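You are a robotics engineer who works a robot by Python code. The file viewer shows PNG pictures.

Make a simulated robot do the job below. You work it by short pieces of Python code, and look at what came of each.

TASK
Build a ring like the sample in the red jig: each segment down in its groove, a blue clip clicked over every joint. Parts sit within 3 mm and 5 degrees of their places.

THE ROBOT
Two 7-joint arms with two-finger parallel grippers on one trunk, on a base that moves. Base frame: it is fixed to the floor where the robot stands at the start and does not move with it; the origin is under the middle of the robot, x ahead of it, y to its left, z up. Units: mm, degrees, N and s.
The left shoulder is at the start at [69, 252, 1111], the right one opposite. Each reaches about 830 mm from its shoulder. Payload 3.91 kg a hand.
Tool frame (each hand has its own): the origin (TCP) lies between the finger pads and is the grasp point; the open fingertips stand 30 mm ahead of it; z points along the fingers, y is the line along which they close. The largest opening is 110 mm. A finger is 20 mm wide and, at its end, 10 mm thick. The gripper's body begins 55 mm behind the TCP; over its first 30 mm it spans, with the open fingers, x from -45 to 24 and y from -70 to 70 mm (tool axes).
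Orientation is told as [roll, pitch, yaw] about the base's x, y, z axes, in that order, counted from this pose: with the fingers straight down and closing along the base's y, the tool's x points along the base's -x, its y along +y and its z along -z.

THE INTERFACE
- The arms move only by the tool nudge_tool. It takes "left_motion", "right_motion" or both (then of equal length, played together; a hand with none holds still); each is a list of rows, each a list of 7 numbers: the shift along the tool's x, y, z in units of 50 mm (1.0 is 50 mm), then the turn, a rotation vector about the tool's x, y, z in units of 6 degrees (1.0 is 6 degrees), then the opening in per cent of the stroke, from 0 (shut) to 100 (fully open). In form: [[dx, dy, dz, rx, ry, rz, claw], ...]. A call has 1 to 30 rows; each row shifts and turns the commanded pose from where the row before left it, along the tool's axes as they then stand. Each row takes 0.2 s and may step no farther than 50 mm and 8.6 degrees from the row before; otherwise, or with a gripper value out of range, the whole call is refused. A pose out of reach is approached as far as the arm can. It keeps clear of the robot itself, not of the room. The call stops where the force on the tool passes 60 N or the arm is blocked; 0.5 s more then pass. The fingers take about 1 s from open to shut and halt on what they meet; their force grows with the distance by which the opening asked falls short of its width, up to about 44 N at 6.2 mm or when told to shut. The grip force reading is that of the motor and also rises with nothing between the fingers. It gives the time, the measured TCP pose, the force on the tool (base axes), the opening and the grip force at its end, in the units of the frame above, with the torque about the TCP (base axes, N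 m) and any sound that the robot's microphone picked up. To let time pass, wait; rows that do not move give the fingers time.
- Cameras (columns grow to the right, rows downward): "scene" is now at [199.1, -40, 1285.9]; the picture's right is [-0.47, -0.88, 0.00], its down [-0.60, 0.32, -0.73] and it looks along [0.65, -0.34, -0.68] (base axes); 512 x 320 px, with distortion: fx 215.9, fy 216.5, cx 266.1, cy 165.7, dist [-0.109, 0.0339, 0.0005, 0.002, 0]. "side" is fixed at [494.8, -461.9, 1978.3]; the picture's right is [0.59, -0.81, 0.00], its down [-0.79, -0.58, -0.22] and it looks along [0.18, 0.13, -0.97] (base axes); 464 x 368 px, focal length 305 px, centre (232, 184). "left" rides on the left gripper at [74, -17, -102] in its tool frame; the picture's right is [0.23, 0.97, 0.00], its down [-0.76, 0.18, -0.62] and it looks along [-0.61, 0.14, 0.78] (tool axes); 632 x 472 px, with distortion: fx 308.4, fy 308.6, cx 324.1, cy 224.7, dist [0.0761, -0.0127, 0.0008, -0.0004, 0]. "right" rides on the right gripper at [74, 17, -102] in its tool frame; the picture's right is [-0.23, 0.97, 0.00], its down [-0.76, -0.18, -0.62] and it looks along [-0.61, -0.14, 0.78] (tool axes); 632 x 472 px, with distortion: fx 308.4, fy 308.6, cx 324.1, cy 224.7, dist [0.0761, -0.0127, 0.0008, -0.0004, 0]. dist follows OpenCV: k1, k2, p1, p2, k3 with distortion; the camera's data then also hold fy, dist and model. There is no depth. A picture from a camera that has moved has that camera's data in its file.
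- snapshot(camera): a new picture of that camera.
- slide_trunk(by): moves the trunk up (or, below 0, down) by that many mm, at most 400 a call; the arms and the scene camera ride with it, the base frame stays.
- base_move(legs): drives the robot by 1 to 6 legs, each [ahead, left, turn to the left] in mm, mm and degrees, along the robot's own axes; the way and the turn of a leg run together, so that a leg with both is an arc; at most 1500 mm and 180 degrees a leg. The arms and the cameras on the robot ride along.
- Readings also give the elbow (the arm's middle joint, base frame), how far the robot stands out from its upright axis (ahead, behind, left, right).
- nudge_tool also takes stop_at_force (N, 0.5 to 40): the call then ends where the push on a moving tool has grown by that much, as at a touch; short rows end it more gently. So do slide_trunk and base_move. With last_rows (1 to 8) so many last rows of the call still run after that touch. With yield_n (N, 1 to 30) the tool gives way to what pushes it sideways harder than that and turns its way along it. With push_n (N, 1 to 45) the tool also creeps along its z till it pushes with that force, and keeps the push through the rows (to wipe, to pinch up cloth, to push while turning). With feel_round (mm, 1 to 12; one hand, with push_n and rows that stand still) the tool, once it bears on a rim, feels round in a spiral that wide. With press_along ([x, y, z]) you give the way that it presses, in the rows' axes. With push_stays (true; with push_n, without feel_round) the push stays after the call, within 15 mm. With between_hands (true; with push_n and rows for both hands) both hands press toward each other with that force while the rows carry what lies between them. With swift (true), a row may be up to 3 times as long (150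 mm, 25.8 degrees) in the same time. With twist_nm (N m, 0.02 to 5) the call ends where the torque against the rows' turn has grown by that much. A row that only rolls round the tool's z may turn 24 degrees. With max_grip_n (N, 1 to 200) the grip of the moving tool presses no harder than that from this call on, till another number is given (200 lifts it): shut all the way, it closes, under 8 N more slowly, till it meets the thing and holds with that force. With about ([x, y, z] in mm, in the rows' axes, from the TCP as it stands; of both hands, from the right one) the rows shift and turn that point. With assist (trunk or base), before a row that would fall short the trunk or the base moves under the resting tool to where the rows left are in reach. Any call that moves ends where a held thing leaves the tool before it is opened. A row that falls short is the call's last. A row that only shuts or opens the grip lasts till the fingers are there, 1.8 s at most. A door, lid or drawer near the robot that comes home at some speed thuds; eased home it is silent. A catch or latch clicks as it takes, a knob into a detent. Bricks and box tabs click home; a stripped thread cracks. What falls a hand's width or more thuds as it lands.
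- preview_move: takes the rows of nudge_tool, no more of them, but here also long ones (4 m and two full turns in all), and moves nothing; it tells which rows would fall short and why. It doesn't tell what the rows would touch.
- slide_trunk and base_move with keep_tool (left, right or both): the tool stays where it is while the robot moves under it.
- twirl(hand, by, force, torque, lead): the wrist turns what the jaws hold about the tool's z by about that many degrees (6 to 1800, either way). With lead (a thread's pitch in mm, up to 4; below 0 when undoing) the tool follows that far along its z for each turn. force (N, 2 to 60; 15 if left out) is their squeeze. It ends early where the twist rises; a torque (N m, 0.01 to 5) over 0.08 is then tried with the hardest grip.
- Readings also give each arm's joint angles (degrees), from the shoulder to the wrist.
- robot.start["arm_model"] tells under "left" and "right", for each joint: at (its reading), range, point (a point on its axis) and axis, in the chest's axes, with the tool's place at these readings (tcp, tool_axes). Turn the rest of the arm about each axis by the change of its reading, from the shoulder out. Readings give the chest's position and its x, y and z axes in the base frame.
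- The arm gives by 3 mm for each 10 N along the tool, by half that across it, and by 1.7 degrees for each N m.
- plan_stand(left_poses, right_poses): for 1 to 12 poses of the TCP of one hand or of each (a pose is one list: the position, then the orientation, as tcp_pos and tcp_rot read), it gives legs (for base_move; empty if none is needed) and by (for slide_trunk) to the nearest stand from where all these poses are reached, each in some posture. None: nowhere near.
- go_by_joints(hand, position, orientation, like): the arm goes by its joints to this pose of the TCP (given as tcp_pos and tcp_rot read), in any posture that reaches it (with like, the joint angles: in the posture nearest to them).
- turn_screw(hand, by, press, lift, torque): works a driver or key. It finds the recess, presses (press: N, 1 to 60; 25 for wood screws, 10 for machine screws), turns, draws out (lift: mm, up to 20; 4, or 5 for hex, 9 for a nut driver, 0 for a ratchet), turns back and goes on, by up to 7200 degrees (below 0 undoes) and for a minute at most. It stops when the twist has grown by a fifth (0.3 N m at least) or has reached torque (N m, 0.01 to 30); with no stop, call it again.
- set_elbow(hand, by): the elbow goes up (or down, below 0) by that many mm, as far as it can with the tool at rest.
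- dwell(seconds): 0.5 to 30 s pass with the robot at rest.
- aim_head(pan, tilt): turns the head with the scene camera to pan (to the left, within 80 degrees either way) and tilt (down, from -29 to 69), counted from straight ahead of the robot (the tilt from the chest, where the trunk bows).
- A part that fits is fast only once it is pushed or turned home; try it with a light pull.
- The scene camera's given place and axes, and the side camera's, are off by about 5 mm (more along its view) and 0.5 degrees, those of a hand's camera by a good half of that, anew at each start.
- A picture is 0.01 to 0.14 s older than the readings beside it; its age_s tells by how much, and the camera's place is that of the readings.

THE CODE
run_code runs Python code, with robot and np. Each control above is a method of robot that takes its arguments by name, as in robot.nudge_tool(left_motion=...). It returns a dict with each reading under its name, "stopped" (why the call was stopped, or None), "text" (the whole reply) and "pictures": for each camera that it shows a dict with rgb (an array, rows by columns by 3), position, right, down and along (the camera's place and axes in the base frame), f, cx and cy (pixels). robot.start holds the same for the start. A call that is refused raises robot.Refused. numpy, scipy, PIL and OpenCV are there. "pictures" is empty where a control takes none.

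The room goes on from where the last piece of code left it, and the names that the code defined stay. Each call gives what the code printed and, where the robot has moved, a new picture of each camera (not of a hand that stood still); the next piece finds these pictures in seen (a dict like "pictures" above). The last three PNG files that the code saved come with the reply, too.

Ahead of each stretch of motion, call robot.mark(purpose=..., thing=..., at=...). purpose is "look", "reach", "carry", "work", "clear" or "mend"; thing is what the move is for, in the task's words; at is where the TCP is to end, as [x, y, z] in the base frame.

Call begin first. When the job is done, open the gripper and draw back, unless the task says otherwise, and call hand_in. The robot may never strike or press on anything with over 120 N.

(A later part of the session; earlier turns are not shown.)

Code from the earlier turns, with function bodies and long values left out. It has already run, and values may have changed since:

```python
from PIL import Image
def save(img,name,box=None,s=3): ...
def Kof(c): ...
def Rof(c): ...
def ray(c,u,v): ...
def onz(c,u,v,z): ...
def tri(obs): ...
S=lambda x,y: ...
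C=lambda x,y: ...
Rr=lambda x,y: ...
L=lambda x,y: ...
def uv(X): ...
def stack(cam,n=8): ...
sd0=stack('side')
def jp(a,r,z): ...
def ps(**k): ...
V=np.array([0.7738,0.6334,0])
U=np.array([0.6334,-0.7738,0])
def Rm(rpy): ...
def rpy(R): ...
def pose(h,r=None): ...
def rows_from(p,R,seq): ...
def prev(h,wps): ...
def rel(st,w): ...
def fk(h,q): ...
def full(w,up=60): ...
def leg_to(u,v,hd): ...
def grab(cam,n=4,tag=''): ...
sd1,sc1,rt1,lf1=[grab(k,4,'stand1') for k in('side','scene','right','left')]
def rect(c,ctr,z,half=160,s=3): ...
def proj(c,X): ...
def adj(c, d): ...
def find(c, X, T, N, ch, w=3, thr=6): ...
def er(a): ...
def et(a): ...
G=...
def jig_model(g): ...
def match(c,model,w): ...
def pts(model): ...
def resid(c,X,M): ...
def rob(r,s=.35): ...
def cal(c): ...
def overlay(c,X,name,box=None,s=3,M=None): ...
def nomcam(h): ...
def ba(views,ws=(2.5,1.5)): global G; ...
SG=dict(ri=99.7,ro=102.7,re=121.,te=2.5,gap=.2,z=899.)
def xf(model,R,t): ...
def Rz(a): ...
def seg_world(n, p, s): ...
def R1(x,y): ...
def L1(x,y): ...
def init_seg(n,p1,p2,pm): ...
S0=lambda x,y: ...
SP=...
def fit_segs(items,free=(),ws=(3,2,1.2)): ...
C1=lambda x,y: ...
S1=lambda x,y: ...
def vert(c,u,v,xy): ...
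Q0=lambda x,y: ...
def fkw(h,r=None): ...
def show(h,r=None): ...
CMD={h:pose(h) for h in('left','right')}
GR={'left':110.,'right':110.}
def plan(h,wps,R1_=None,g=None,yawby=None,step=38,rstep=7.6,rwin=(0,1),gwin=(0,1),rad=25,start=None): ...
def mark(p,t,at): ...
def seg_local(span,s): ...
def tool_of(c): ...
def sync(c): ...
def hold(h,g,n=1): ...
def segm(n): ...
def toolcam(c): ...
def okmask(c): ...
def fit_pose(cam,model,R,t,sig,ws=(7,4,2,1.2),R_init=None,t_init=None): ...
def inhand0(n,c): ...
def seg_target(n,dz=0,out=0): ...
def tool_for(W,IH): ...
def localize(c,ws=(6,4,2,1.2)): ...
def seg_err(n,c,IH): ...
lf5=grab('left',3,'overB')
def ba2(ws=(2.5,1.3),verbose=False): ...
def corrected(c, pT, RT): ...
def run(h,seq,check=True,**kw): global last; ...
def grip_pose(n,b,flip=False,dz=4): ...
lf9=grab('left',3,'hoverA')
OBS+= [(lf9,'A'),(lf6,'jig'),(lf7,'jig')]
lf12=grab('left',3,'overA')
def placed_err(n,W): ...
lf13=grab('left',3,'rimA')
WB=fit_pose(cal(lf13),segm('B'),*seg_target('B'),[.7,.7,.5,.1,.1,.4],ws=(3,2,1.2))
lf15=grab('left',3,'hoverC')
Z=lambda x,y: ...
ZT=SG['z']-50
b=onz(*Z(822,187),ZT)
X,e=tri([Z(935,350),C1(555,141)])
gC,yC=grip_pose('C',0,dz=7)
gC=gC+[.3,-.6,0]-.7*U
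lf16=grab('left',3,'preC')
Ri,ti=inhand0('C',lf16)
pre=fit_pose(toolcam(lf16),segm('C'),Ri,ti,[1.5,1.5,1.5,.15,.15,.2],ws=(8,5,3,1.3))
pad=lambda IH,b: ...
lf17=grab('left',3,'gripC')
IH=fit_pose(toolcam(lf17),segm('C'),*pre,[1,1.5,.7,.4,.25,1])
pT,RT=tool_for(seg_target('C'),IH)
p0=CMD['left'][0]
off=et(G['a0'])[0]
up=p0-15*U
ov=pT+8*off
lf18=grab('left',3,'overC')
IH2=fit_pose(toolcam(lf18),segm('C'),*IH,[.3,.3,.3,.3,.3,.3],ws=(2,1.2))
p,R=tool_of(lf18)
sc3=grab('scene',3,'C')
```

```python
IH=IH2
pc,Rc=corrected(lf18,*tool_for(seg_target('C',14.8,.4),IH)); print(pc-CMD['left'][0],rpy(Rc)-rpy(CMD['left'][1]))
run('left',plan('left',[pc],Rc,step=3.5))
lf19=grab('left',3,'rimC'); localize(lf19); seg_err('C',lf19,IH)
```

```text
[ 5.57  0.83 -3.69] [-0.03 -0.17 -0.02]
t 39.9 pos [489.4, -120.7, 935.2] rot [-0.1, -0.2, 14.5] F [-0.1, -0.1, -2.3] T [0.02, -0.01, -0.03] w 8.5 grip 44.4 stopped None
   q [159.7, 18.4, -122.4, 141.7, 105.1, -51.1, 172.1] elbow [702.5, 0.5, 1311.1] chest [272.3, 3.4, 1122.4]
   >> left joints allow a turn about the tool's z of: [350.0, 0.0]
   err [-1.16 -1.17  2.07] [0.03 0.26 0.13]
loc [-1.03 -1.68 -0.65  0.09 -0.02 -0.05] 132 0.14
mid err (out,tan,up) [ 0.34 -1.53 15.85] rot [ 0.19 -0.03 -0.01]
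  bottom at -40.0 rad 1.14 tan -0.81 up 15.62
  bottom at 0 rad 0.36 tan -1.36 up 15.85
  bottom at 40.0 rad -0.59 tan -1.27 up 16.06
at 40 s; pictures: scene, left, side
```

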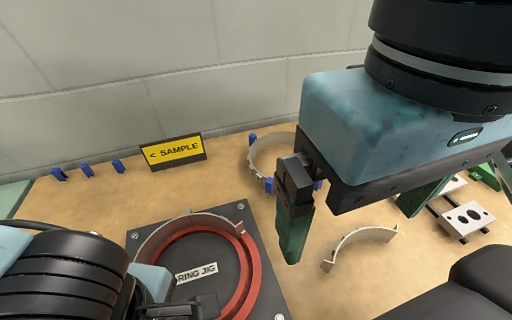

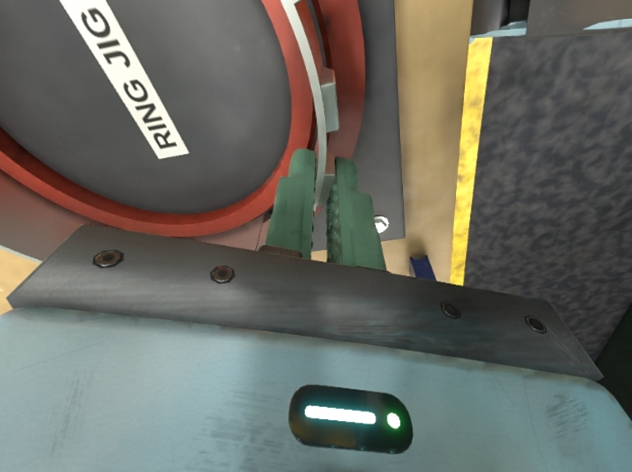

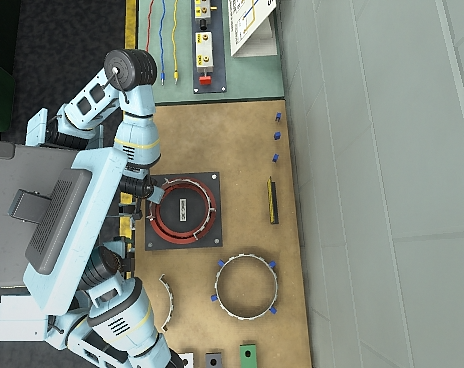

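```python
p0,Rc=CMD['left']; d=.9*et(G['a0']+40)[0]
run('left',[(p0+d*.6+[0,0,-1.2],Rc,0),(p0+d+[0,0,-2.2],Rc,0)])
lf20=grab('left',3,'rimC'); localize(lf20); seg_err('C',lf20,IH)
```

```text
t 40.7 pos [490.2, -120.7, 932.9] rot [-0.1, -0.2, 14.4] F [0.3, -0.4, -3.5] T [0.02, -0.03, 0.01] w 8.5 grip 44.0 stopped None
   q [160.9, 16.8, -124.2, 141.9, 104.9, -48.7, 172.3] elbow [695.6, -6.5, 1319.2] chest [273.0, 2.8, 1122.7]
   >> left joints allow a turn about the tool's z of: [350.0, 0.0]
   err [ 0.52 -0.94  1.97] [0.03 0.26 0.03]
loc [-0.06 -1.21 -0.87  0.08 -0.04 -0.02] 128 0.11
mid err (out,tan,up) [ 1.32 -0.73 12.76] rot [ 0.15  0.04 -0.02]
  bottom at -40.0 rad 1.34 tan 0.35 up 12.60
  bottom at 0 rad 1.28 tan -0.60 up 12.76
  bottom at 40.0 rad 0.62 tan -1.29 up 12.94
at 41 s; pictures: scene, left, side
```

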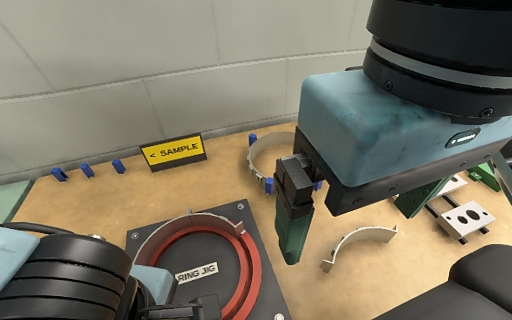

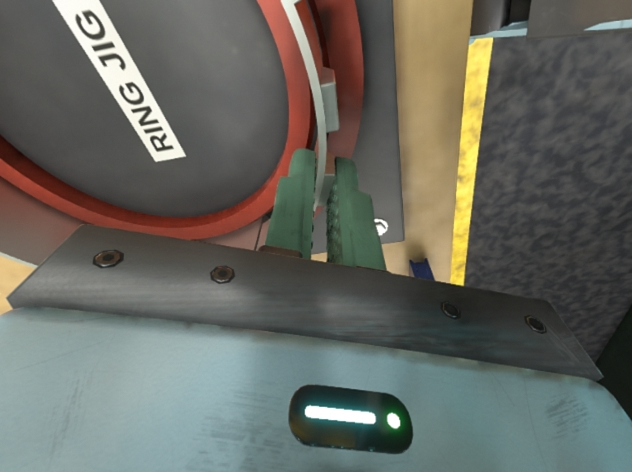

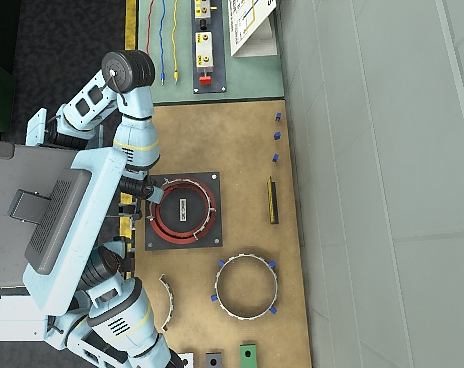

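```python
p0,Rc=CMD['left']; d=.45*et(G['a0']+40)[0]-.9*er(G['a0']+40)[0]
sq=[(p0+d+[0,0,-.2],Rc,0),(p0+d+[0,0,-1],Rc,0)]+[(p0+d+[0,0,-z],Rc,0) for z in(3,6,9,12,14,15.5)]
run('left',sq,stop_at_force=10)
lf21=grab('left',3,'downC'); localize(lf21)
IH2=fit_pose(toolcam(lf21),segm('C'),*IH,[.3,.3,.3,.3,.3,.3],ws=(3,2,1.2)); seg_err('C',lf21,IH2)
print(CMD['left'][0])
```

```text
t 42.7 pos [490.1, -121.4, 918.2] rot [-0.2, -0.3, 14.5] F [1.2, 1.3, 4.4] T [0.08, -0.05, -0.01] w 8.5 grip 44.5 stopped None
   q [164.9, 11.1, -130.0, 141.6, 105.3, -40.4, 172.0] elbow [664.6, -17.6, 1340.2] chest [273.0, 3.0, 1122.6]
   >> left joints allow a turn about the tool's z of: [350.0, 0.0]
   err [ 0.63 -0.66  2.77] [-0.07  0.16  0.13]
loc [0.1  0.33 0.52 0.01 0.01 0.03] 106 0.14
fit [-0.04 -0.    0.03 -0.01  0.02  0.01] +- [0.12 0.07 0.25 0.3  0.28 0.1 ] n 64 med 0.13
mid err (out,tan,up) [-0.15 -0.1  -0.4 ] rot [0.08 0.12 0.09]
  bottom at -40.0 rad -0.07 tan -0.14 up -0.44
  bottom at 0 rad -0.25 tan -0.02 up -0.40
  bottom at 40.0 rad -0.31 tan 0.18 up -0.26
[ 489.47 -120.74  915.43]
at 43 s; pictures: scene, left, side
```

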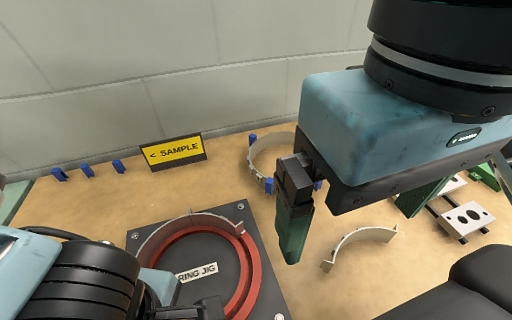

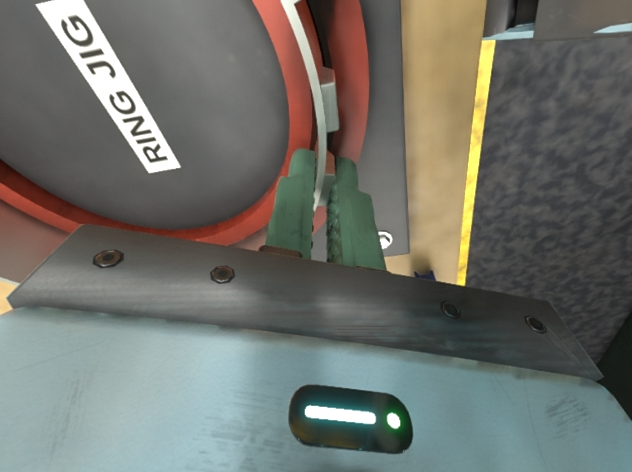

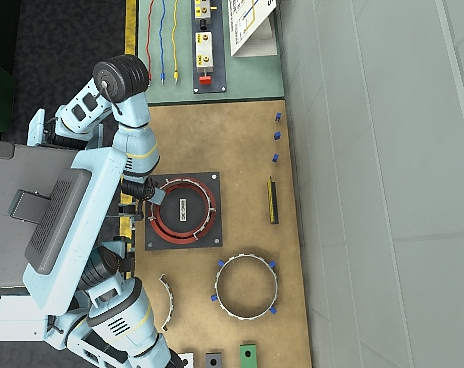

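```python
def vline(obs):
    A=[];b=[]
    for c,u,v in obs:
        r=ray(c,u,v); n=np.array([-r[1],r[0]]);n/=np.linalg.norm(n);A.append(n);b.append(n@c['position'][:2])
    x=np.linalg.lstsq(np.array(A),np.array(b),rcond=None)[0]; return np.r_[x,0],np.array(A)@x-b
X,e=vline([Z(1268,550),Z(1680,828),C1(612,0),C1(660,110)]); print(uv(X),e)
sd2=grab('side',6,'C'); sc3=grab('scene',6,'C')
i1=np.array(Image.fromarray(sd2['rgb']).crop((262,105,292,170)).resize((480,1040),Image.LANCZOS))
i2=np.array(Image.fromarray(sc3['rgb']).crop((45,140,130,205)).resize((1360,1040),Image.LANCZOS))
Image.fromarray(np.hstack([i1,i2])).save('a.png')
i1=np.array(Image.fromarray(lf9['rgb']).crop((562,315,632,395)).resize((840,960),Image.LANCZOS))
i2=np.array(Image.fromarray(lf5['rgb']).crop((562,315,632,395)).resize((840,960),Image.LANCZOS))
Image.fromarray(np.hstack([i1,i2])).save('b.png')
for n,(x,y) in dict(k1=(88,494),k2=(1189,121),k3=(1180,276),k4=(1166,455)).items():
    X=onz(*S0(x,y),892); print(n,X,uv(X),proj(cal(lf9),X),proj(cal(lf5),X))
```

```text
[945.68 305.66   0.  ] [ 4.95 -5.37 -1.68  2.19]
k1 [562.97   8.07 892.  ] [350.34 440.74 892.  ] [[137.74 224.22]] [[ 602.42 -436.26]]
k2 [1020.82 -297.87  892.  ] [877.08 601.24 892.  ] [[837.68 283.81]] [[745.5  366.84]]
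k3 [ 952.65 -339.4   892.  ] [866.04 522.18 892.  ] [[714.85 331.09]] [[633.83 374.82]]
k4 [ 875.42 -384.49  892.  ] [852.   433.86 892.  ] [[613.74 368.53]] [[524.41 381.94]]
at 43 s; pictures: a.png, b.png
```

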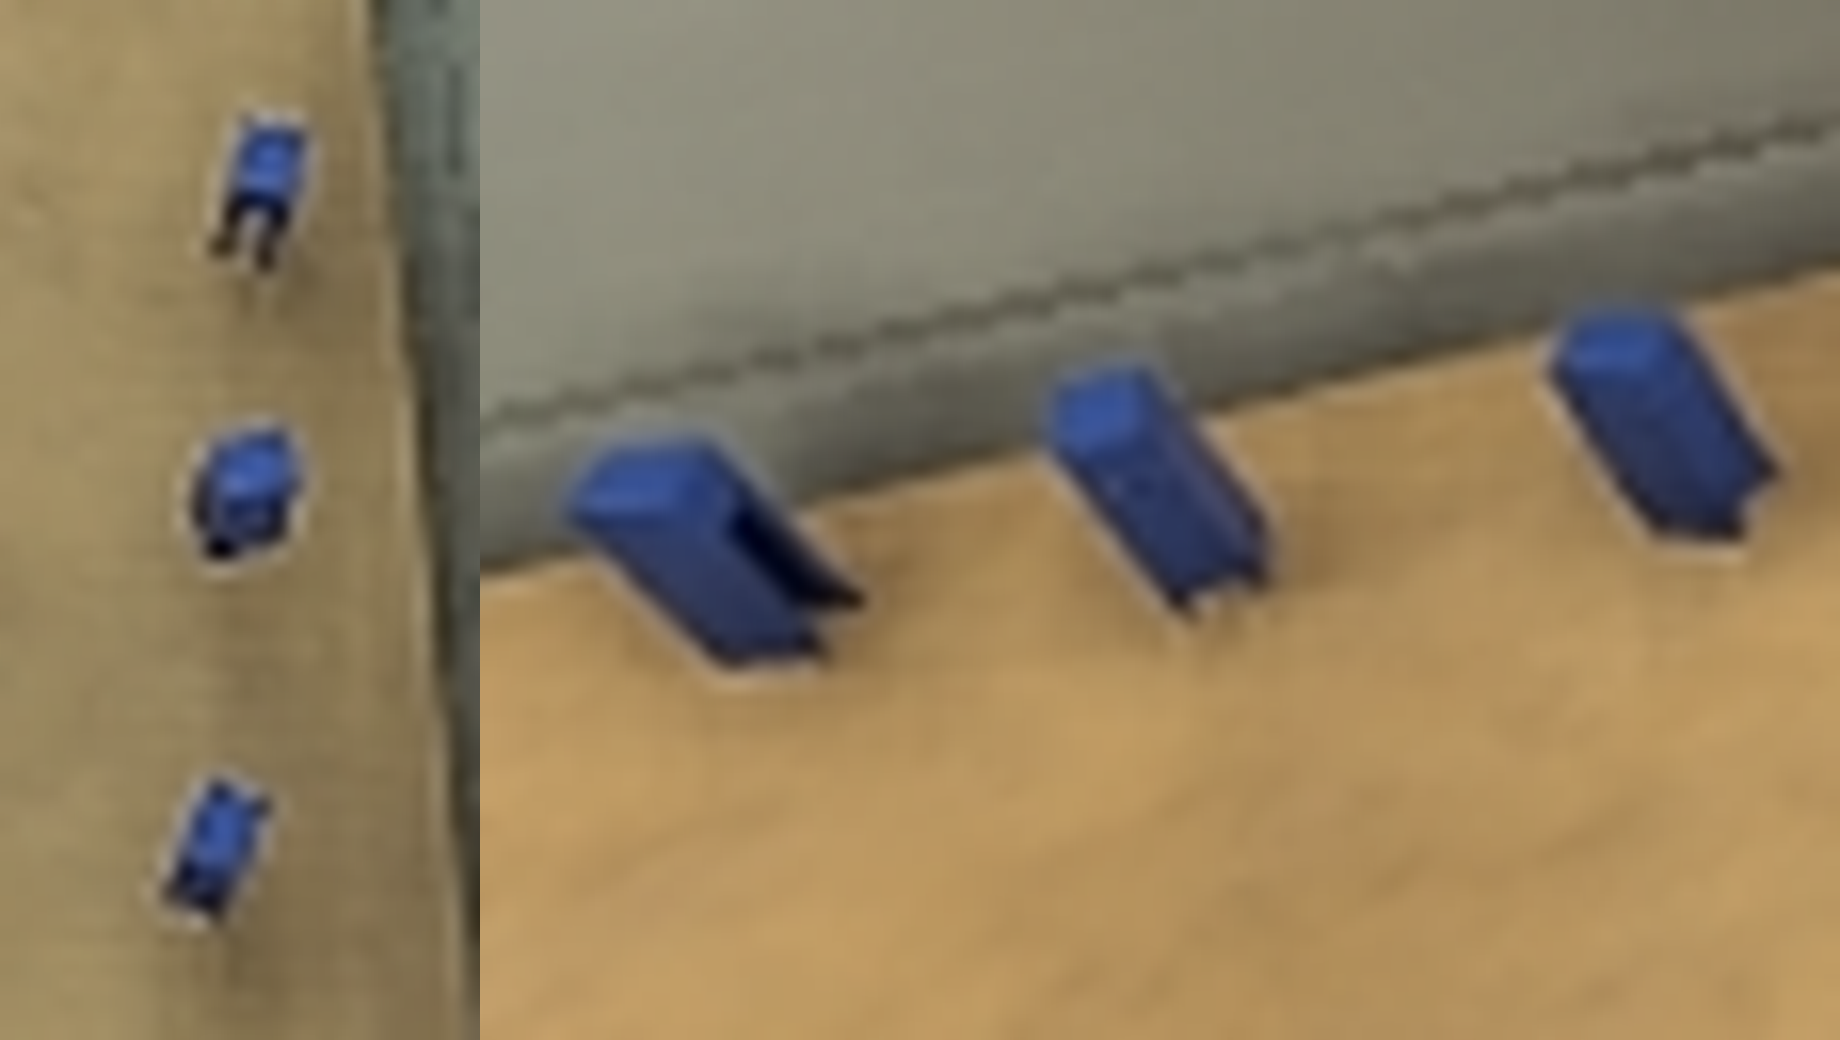

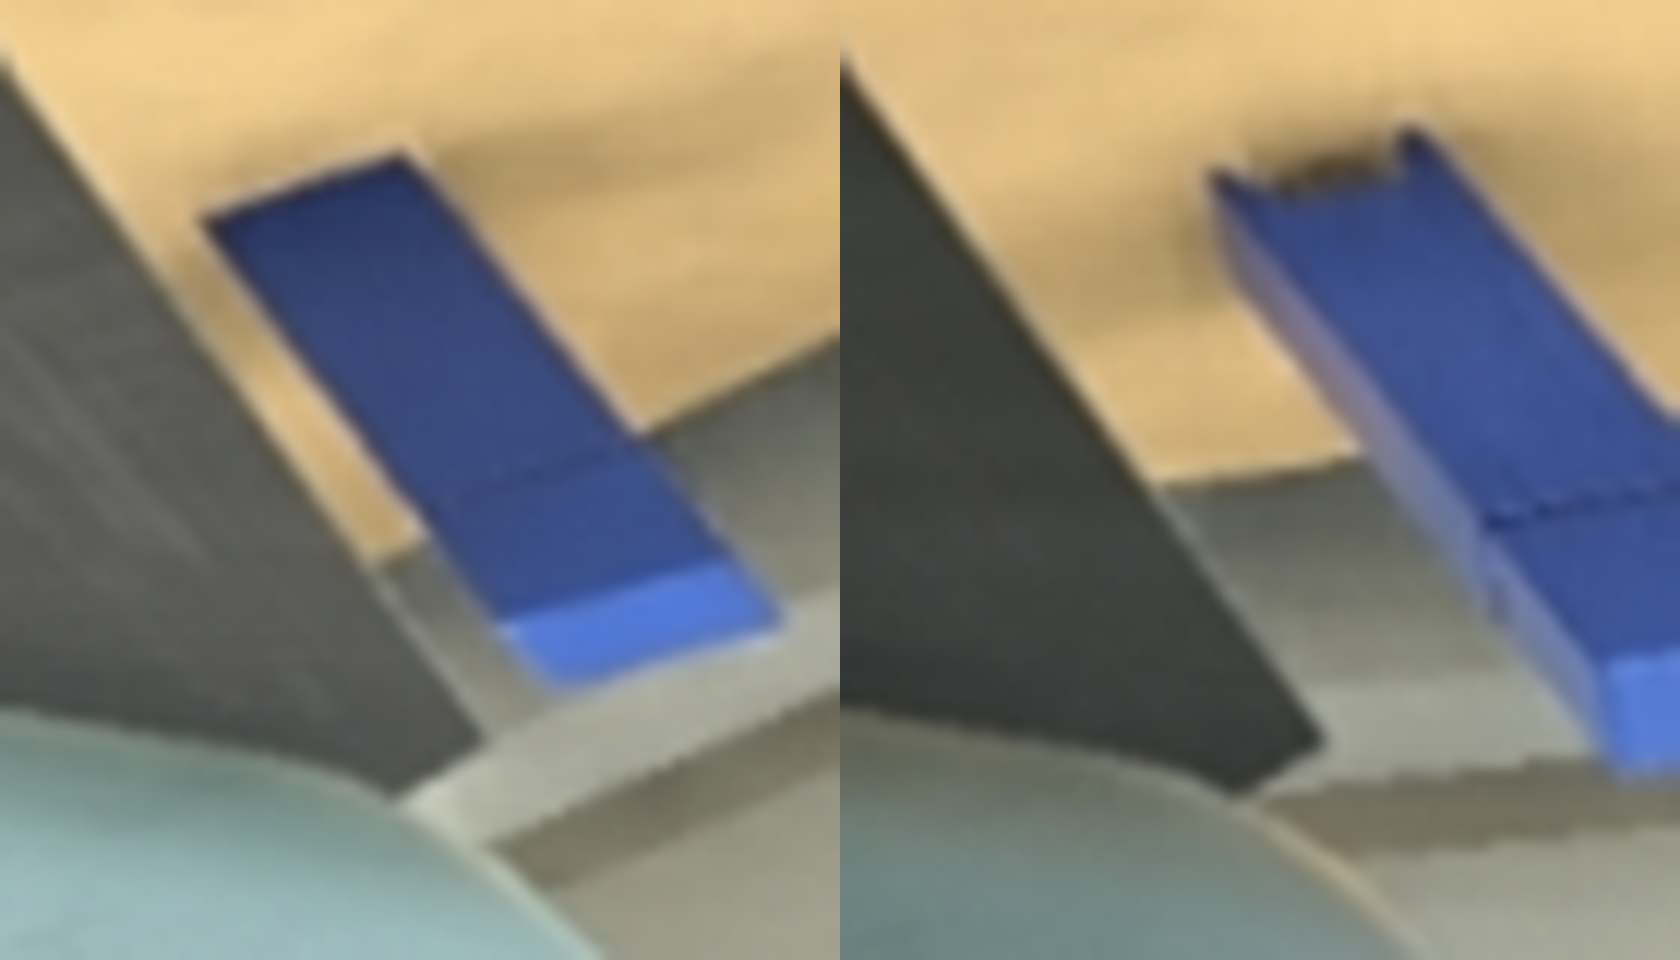

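```python
p0,Rc=CMD['left']; pk=727*U+372*V+[0,0,1005]
mark('clear','80-degree segment',pk)
sq=[(p0+[0,0,2],Rc,0),(p0+[0,0,3],Rc,26),(p0+[0,0,3],Rc,26)]
GR['left']=26
sq+=plan('left',[p0+[0,0,72],pk],Rm([0,0,-10]),g=60,gwin=(.2,1),rwin=(.15,1),start=(p0+[0,0,3],Rc),rad=30)
run('left',sq)
lf22=grab('left',3,'park'); sc4=grab('scene',4,'ABC'); sd3=grab('side',4,'ABC')
save(lf22['rgb'],'a.png',None,2.8); save(sc4['rgb'],'b.png',(100,190,280,320),8)
```

```text
t 46.2 pos [748.8, -327.6, 1006.9] rot [-0.3, 0.3, -10.1] F [0.1, 0.3, -0.2] T [-0.01, -0.02, 0.01] w 58.4 grip 0.1 stopped None
   q [139.9, 23.5, -111.6, 72.6, 112.7, -83.9, 85.2] elbow [752.5, -19.6, 1216.6] chest [273.1, 2.8, 1122.4]
   >> left joints allow a turn about the tool's z of: [260.0, -90.0]
   err [ 0.46 -0.67  1.9 ] [-0.3  0.3 -0.1]
at 46 s; pictures: scene, left, side, a.png, b.png
```

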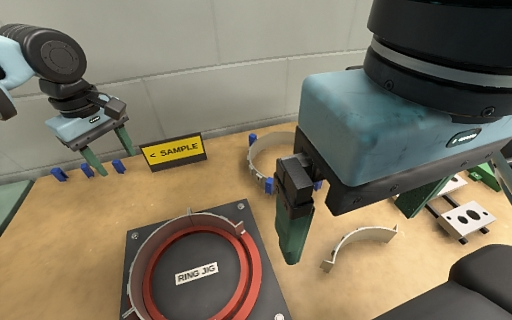

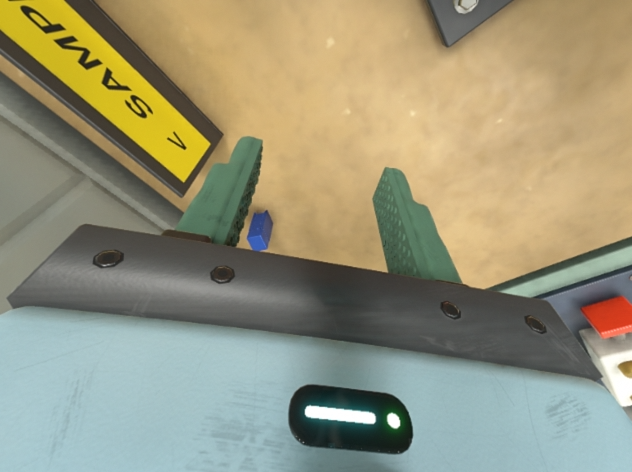

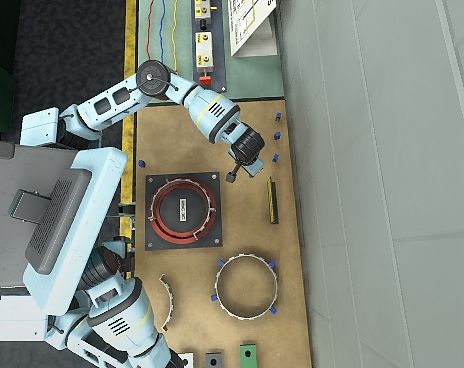

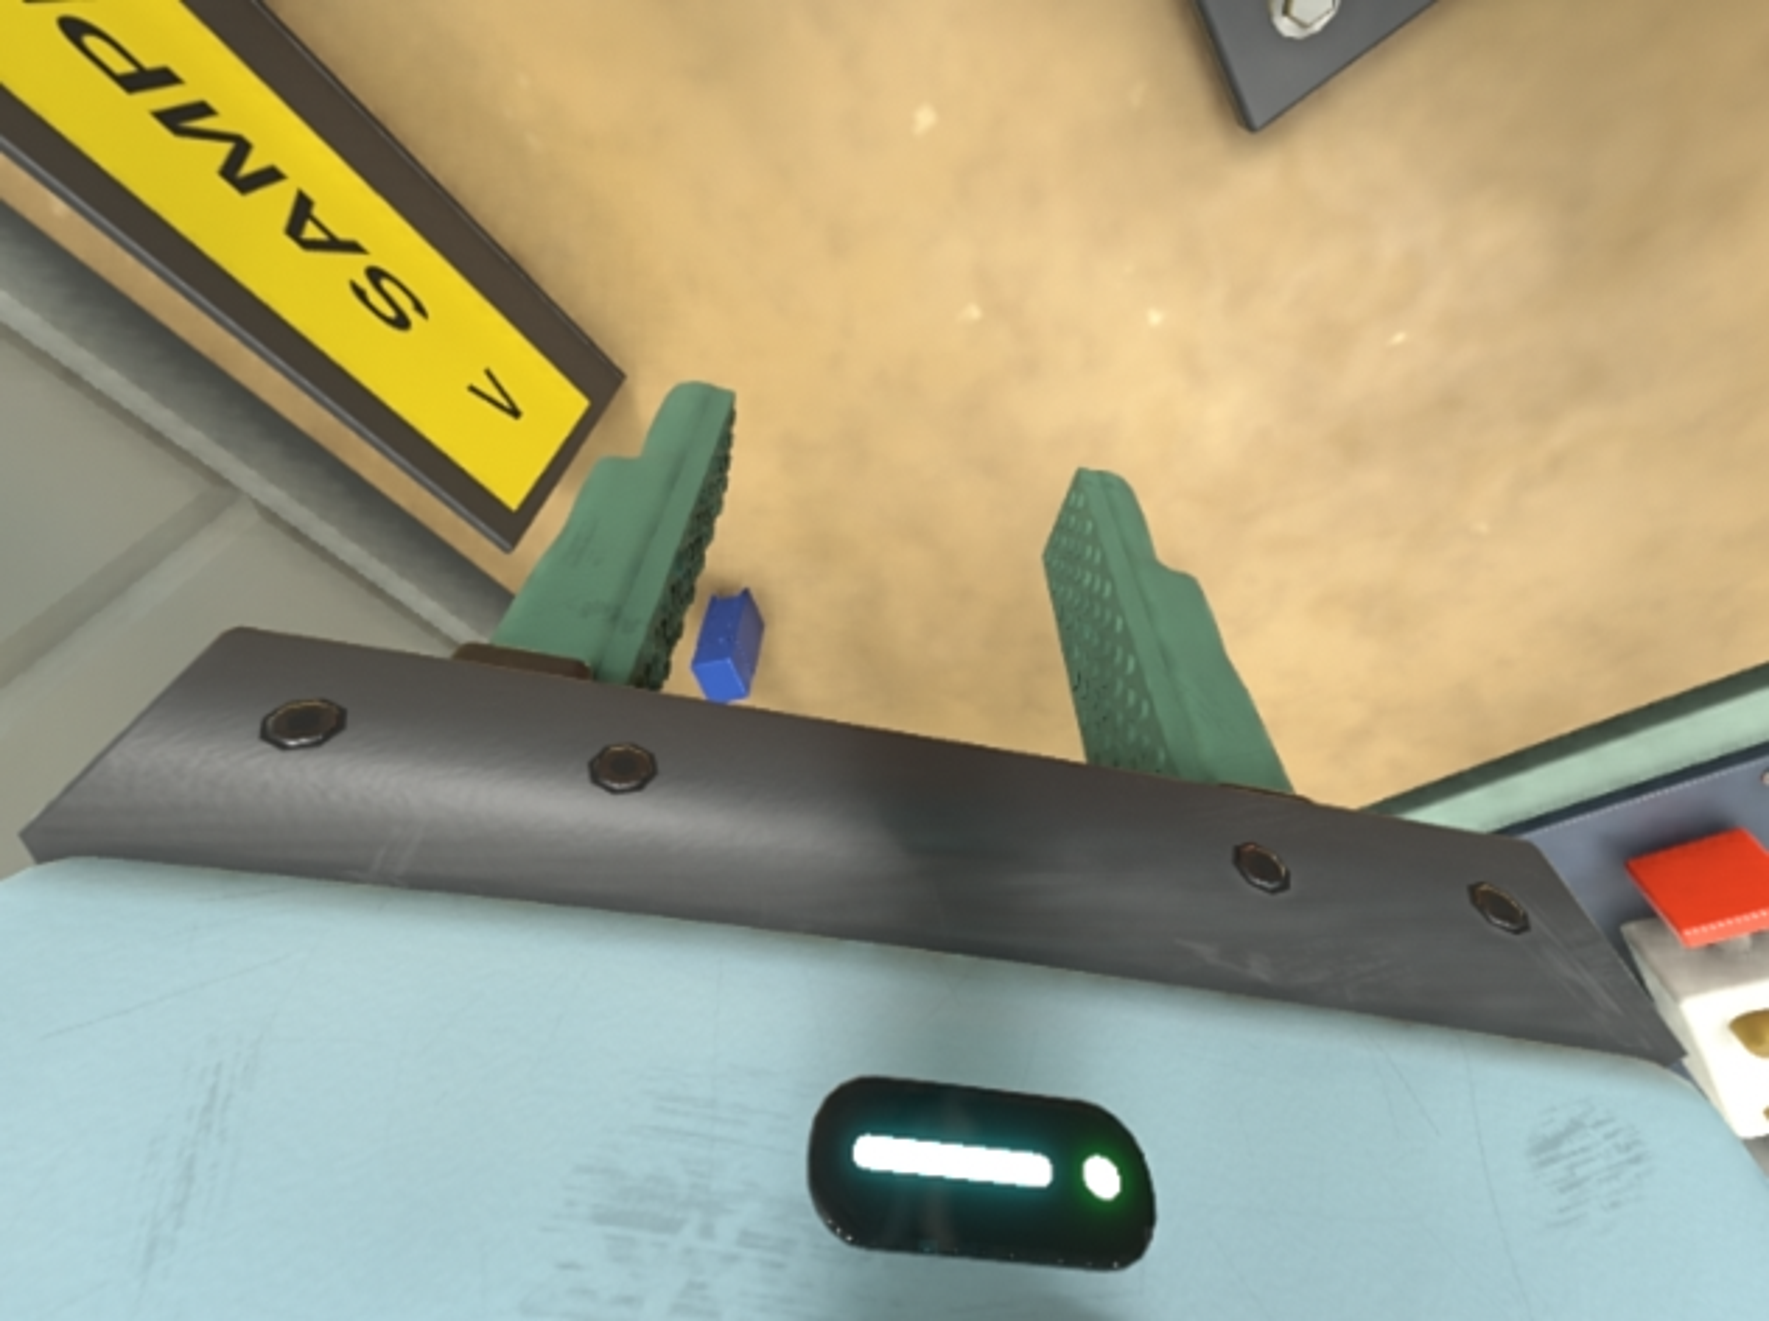

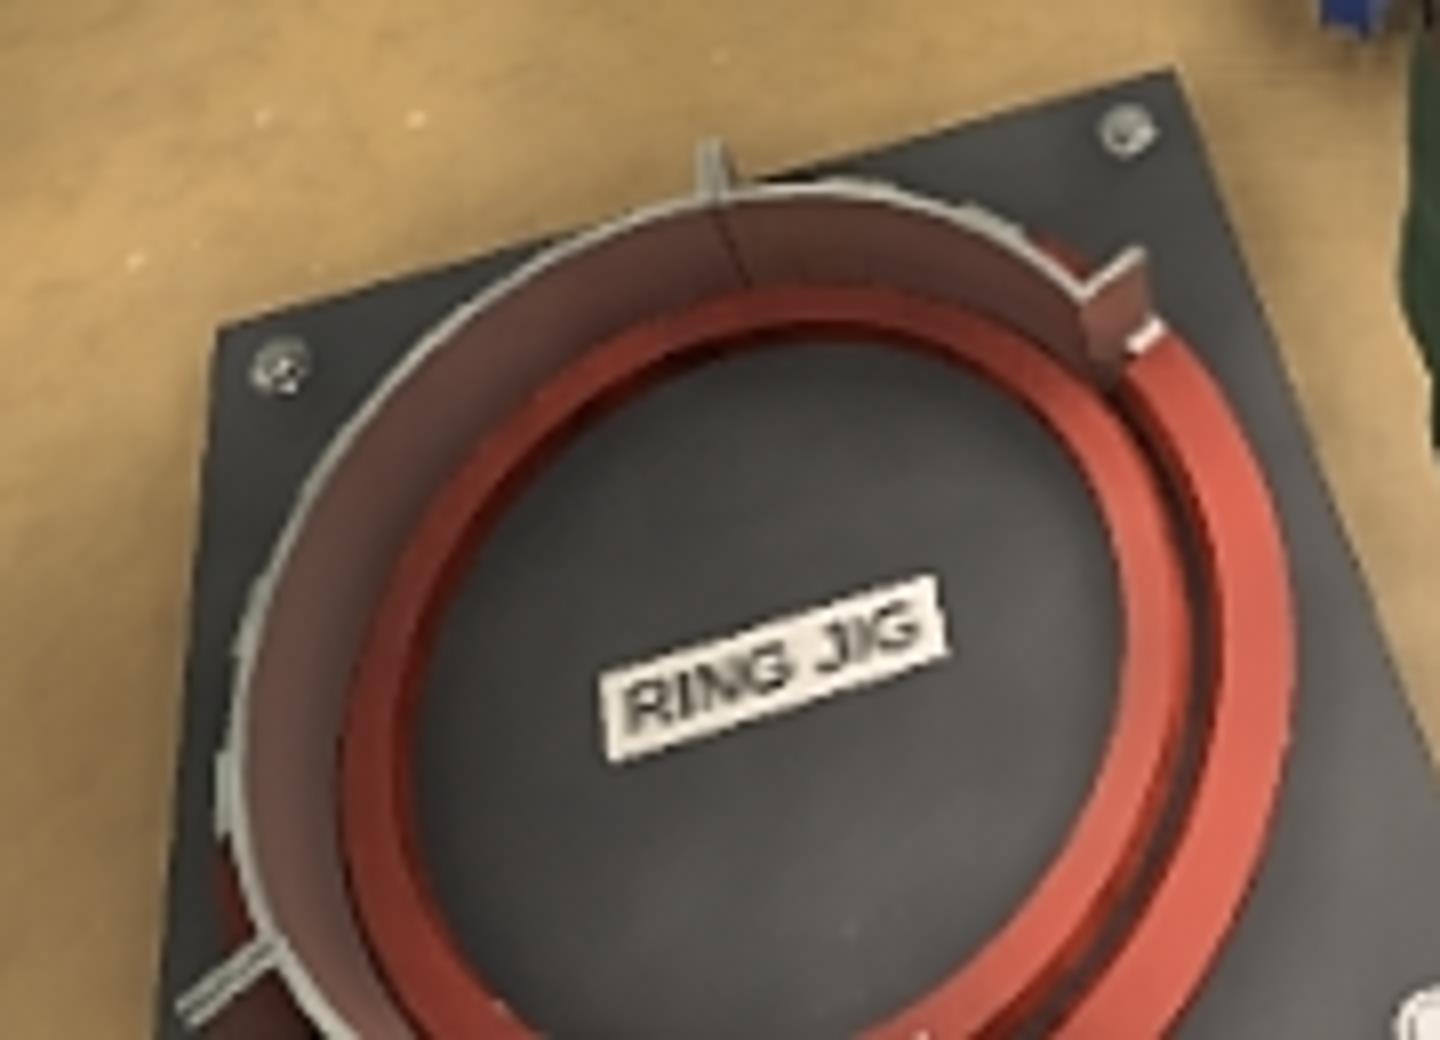

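```python
p,R=tool_of(rt1); CMD['right']=((p+pose('right')[0]+CMD['right'][0])/3,Rm([0,0,-51.07]))
gD,yD=grip_pose('D',10)
mark('reach','100-degree segment',gD)
hv=gD-14*er(yD)[0];hv[2]=995
mid=(CMD['right'][0]+hv)/2+25*U
run('right',plan('right',[mid,hv],Rm([0,0,yD]),g=80,rad=100))
rt2=grab('right',3,'hoverD'); sp0=SP['D'].copy(); print(sp0)
fit_segs([('D',[rt2])],ws=(7,5,3,1.3))
rt2['d']=np.r_[Rof(rt2)@np.r_[sp0[:2]-SP['D'][:2],0],0,0,0]; SP['D']=sp0
OBS+=[(rt2,'D'),(lf12,'jig'),(lf13,'jig'),(lf18,'jig'),(lf20,'jig'),(lf15,'C'),(sd0,'C')]; ba2()
print(rt2['d'],tool_of(rt2)[0],CMD['right'][0])
overlay(cal(rt2),pts(seg_world('D',SP['D'],SG)),'a.png',(150,0,500,300),4.5)
```

```text
t 49.0 pos [267.9, -369.1, 995.7] rot [0.2, 0.1, -127.9] F [-0.1, 0.4, -0.1] T [0.0, 0.03, 0.0] w 80.0 grip 0.1 stopped None
   q [124.7, 61.3, -79.9, 139.6, -76.5, 97.5, -23.7] elbow [-11.8, -486.9, 1140.1] chest [273.1, 2.8, 1122.4]
   >> right joints allow a turn about the tool's z of: [200.0, -150.0]
   err [-1.37 -0.82  0.7 ] [ 0.2   0.1  -0.05]
[ 246.75 -390.76  -47.85]
{'D': array([ 246.26, -389.85,  -47.81])} {'ri': 100.0, 'ro': 103.2, 're': 119.68, 'te': 2.53, 'gap': 0.53, 'z': 898.23, 'pw': 8.78, 'pr': 107.55, 'pd': 4.74, 'pp': 19.97} [(208, 0.14)]
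{'cx': 514.37, 'cy': -222.27, 'zt': 872.88, 'r1': 84.75, 'r2': 96.07, 'r3': 106.95, 'r4': 123.03, 'a0': 64.39, 'mw': 3.2, 'm1': 111.56, 'm2': 122.8, 'mz': 0.21, 'zp': 860.9, 'py': 39.55, 'lw': 40.11, 'lh': 10.1, 'ph': 139.15, 'fw': 9.67, 'fz': 30.03, 'fy': 55.52}
{'ri': 99.95, 'ro': 103.16, 're': 119.64, 'te': 2.51, 'gap': 0.57, 'z': 899.0, 'pw': 8.72, 'pr': 107.5, 'pd': 4.7, 'pp': 20.01}
{'A': array([701.62,  -3.07, -50.71]), 'B': array([ 835.33, -139.27,   39.34]), 'C': array([ 723.58, -422.68,  -50.67]), 'D': array([ 246.71, -390.15,  -47.88])}
left [ 1.19  2.96 -3.09 -0.26  0.08 -0.09] +- [0.19 0.37 0.62 0.06 0.05 0.06]
right [-2.15 -1.29  3.99 -0.22  0.22 -0.01] +- [0.27 0.39 0.64 0.08 0.08 0.07]
[ 0.43  0.06  0.38 -0.    0.01  0.01] [ 268.79 -368.67  995.88] [ 269.27 -368.28  995.  ]
at 49 s; pictures: scene, right, side, a.png
```

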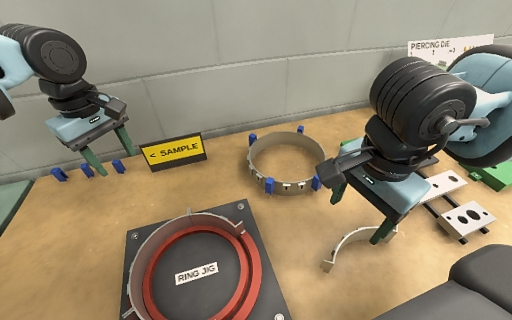

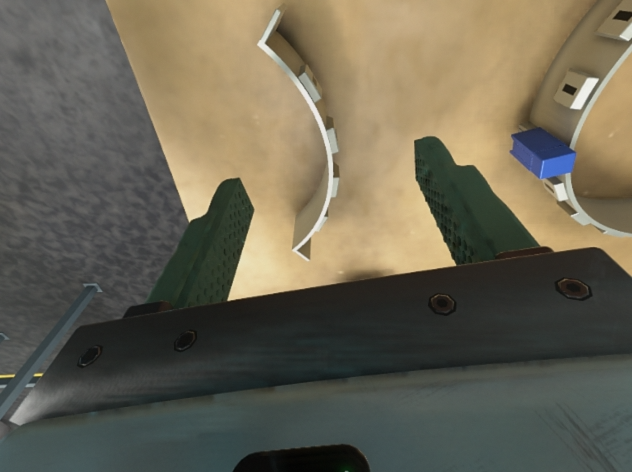

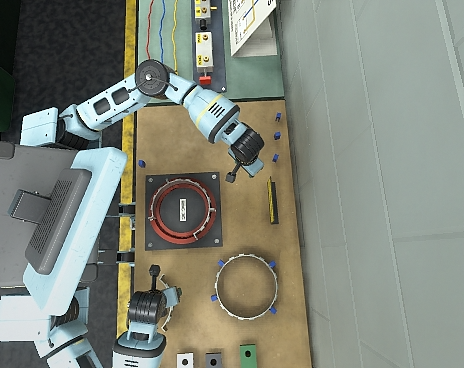

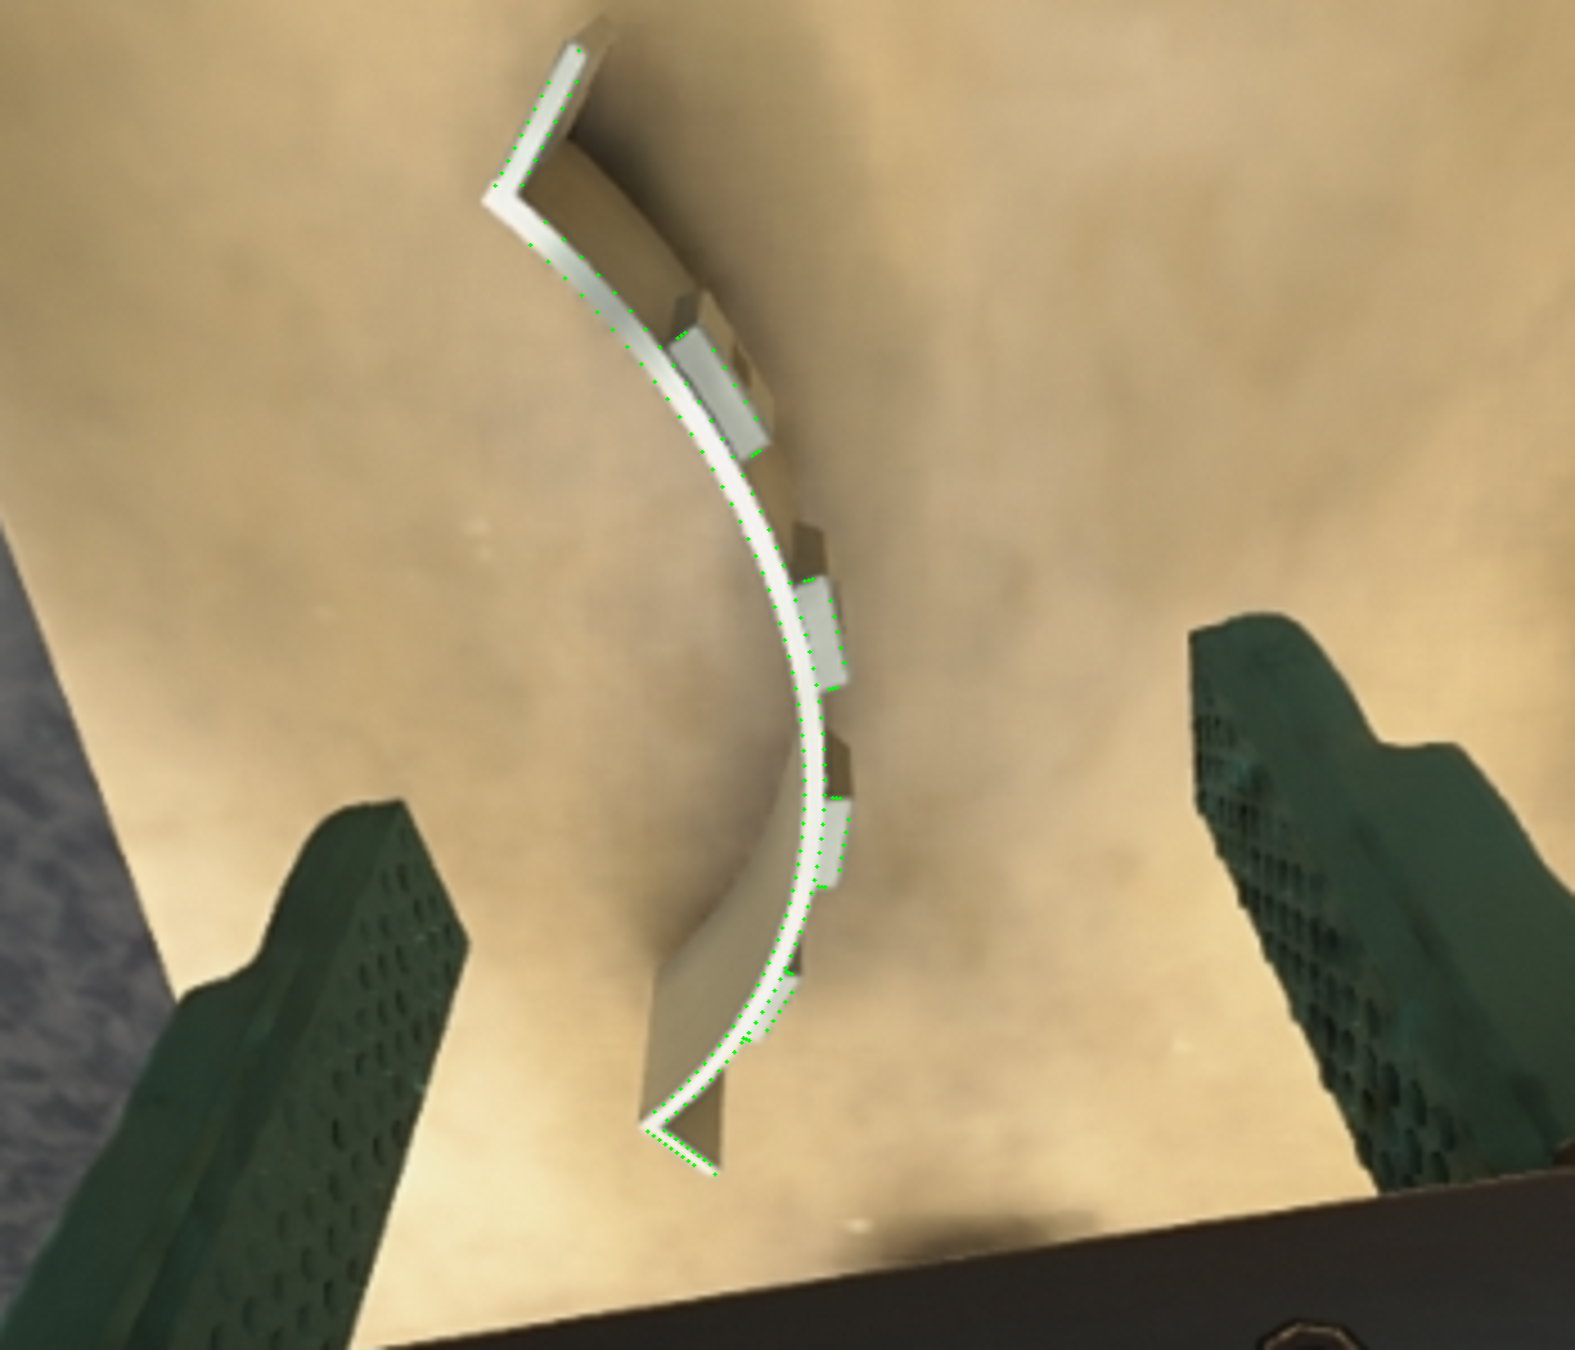

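```python
sc5=grab('scene',4,'sample')
gD,yD=grip_pose('D',10,dz=5); gD=gD+[.4,.3,0]
mark('reach','100-degree segment',gD)
run('right',plan('right',[gD+[0,0,45],gD],Rm([0,0,yD]),g=26,step=24,gwin=(0,.6)))
rt3=grab('right',3,'preD')
Ri,ti=inhand0('D',rt3); pre=fit_pose(toolcam(rt3),segm('D'),Ri,ti,[1.5,1.5,1.5,.15,.15,.2],ws=(8,5,3,1.3))
print('pad centre in tool',pad(pre,10))
assert np.linalg.norm(pad(pre,10)[:2])<3
run('right',hold('right',0,1))
rt4=grab('right',3,'gripD')
IH=fit_pose(toolcam(rt4),segm('D'),*pre,[1,1.5,.7,.4,.25,1]); print('pad centre in tool',pad(IH,10))
overlay(toolcam(rt4),pts(xf(segm('D'),*IH)),'a.png',(200,0,440,290),5)
```

```text
t 50.4 pos [261.1, -378.7, 904.4] rot [0.1, 0.1, -127.9] F [0.0, -0.8, 0.4] T [-0.01, -0.02, -0.03] w 25.6 grip 0.1 stopped None
   q [113.9, 64.5, -89.0, 140.7, -93.8, 89.4, -27.0] elbow [-30.2, -482.9, 1100.3] chest [273.0, 2.8, 1122.6]
   >> right joints allow a turn about the tool's z of: [200.0, -140.0]
   err [ 0.05 -0.28  0.4 ] [ 0.1   0.1  -0.02]
fit [ 1.3  -0.65 -0.48  0.01 -0.02  0.06] +- [0.07 0.04 0.19 0.15 0.13 0.08] n 117 med 0.16
pad centre in tool [-0.61 -1.12  6.04]
t 51.2 pos [261.2, -378.6, 904.6] rot [0.2, 0.1, -127.9] F [1.2, 0.4, -0.1] T [-0.04, 0.0, -0.02] w 8.2 grip 44.3 stopped None
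   q [113.9, 64.5, -89.0, 140.7, -93.9, 89.4, -26.9] elbow [-30.2, -482.9, 1100.3] chest [273.1, 2.9, 1122.6]
   >> left_mean force: [-0.32, -0.29, 0.29]
   >> right_mean force: [0.11, -0.04, 0.02]
   >> right joints allow a turn about the tool's z of: [200.0, -140.0]
   err [ 0.15 -0.18  0.6 ] [ 0.2   0.1  -0.02]
fit [-0.18  0.93  0.26  0.09 -0.1   0.34] +- [0.07 0.05 0.23 0.37 0.2  0.1 ] n 105 med 0.22
pad centre in tool [-0.82 -0.08  6.34]
at 51 s; pictures: scene, right, side, a.png
```

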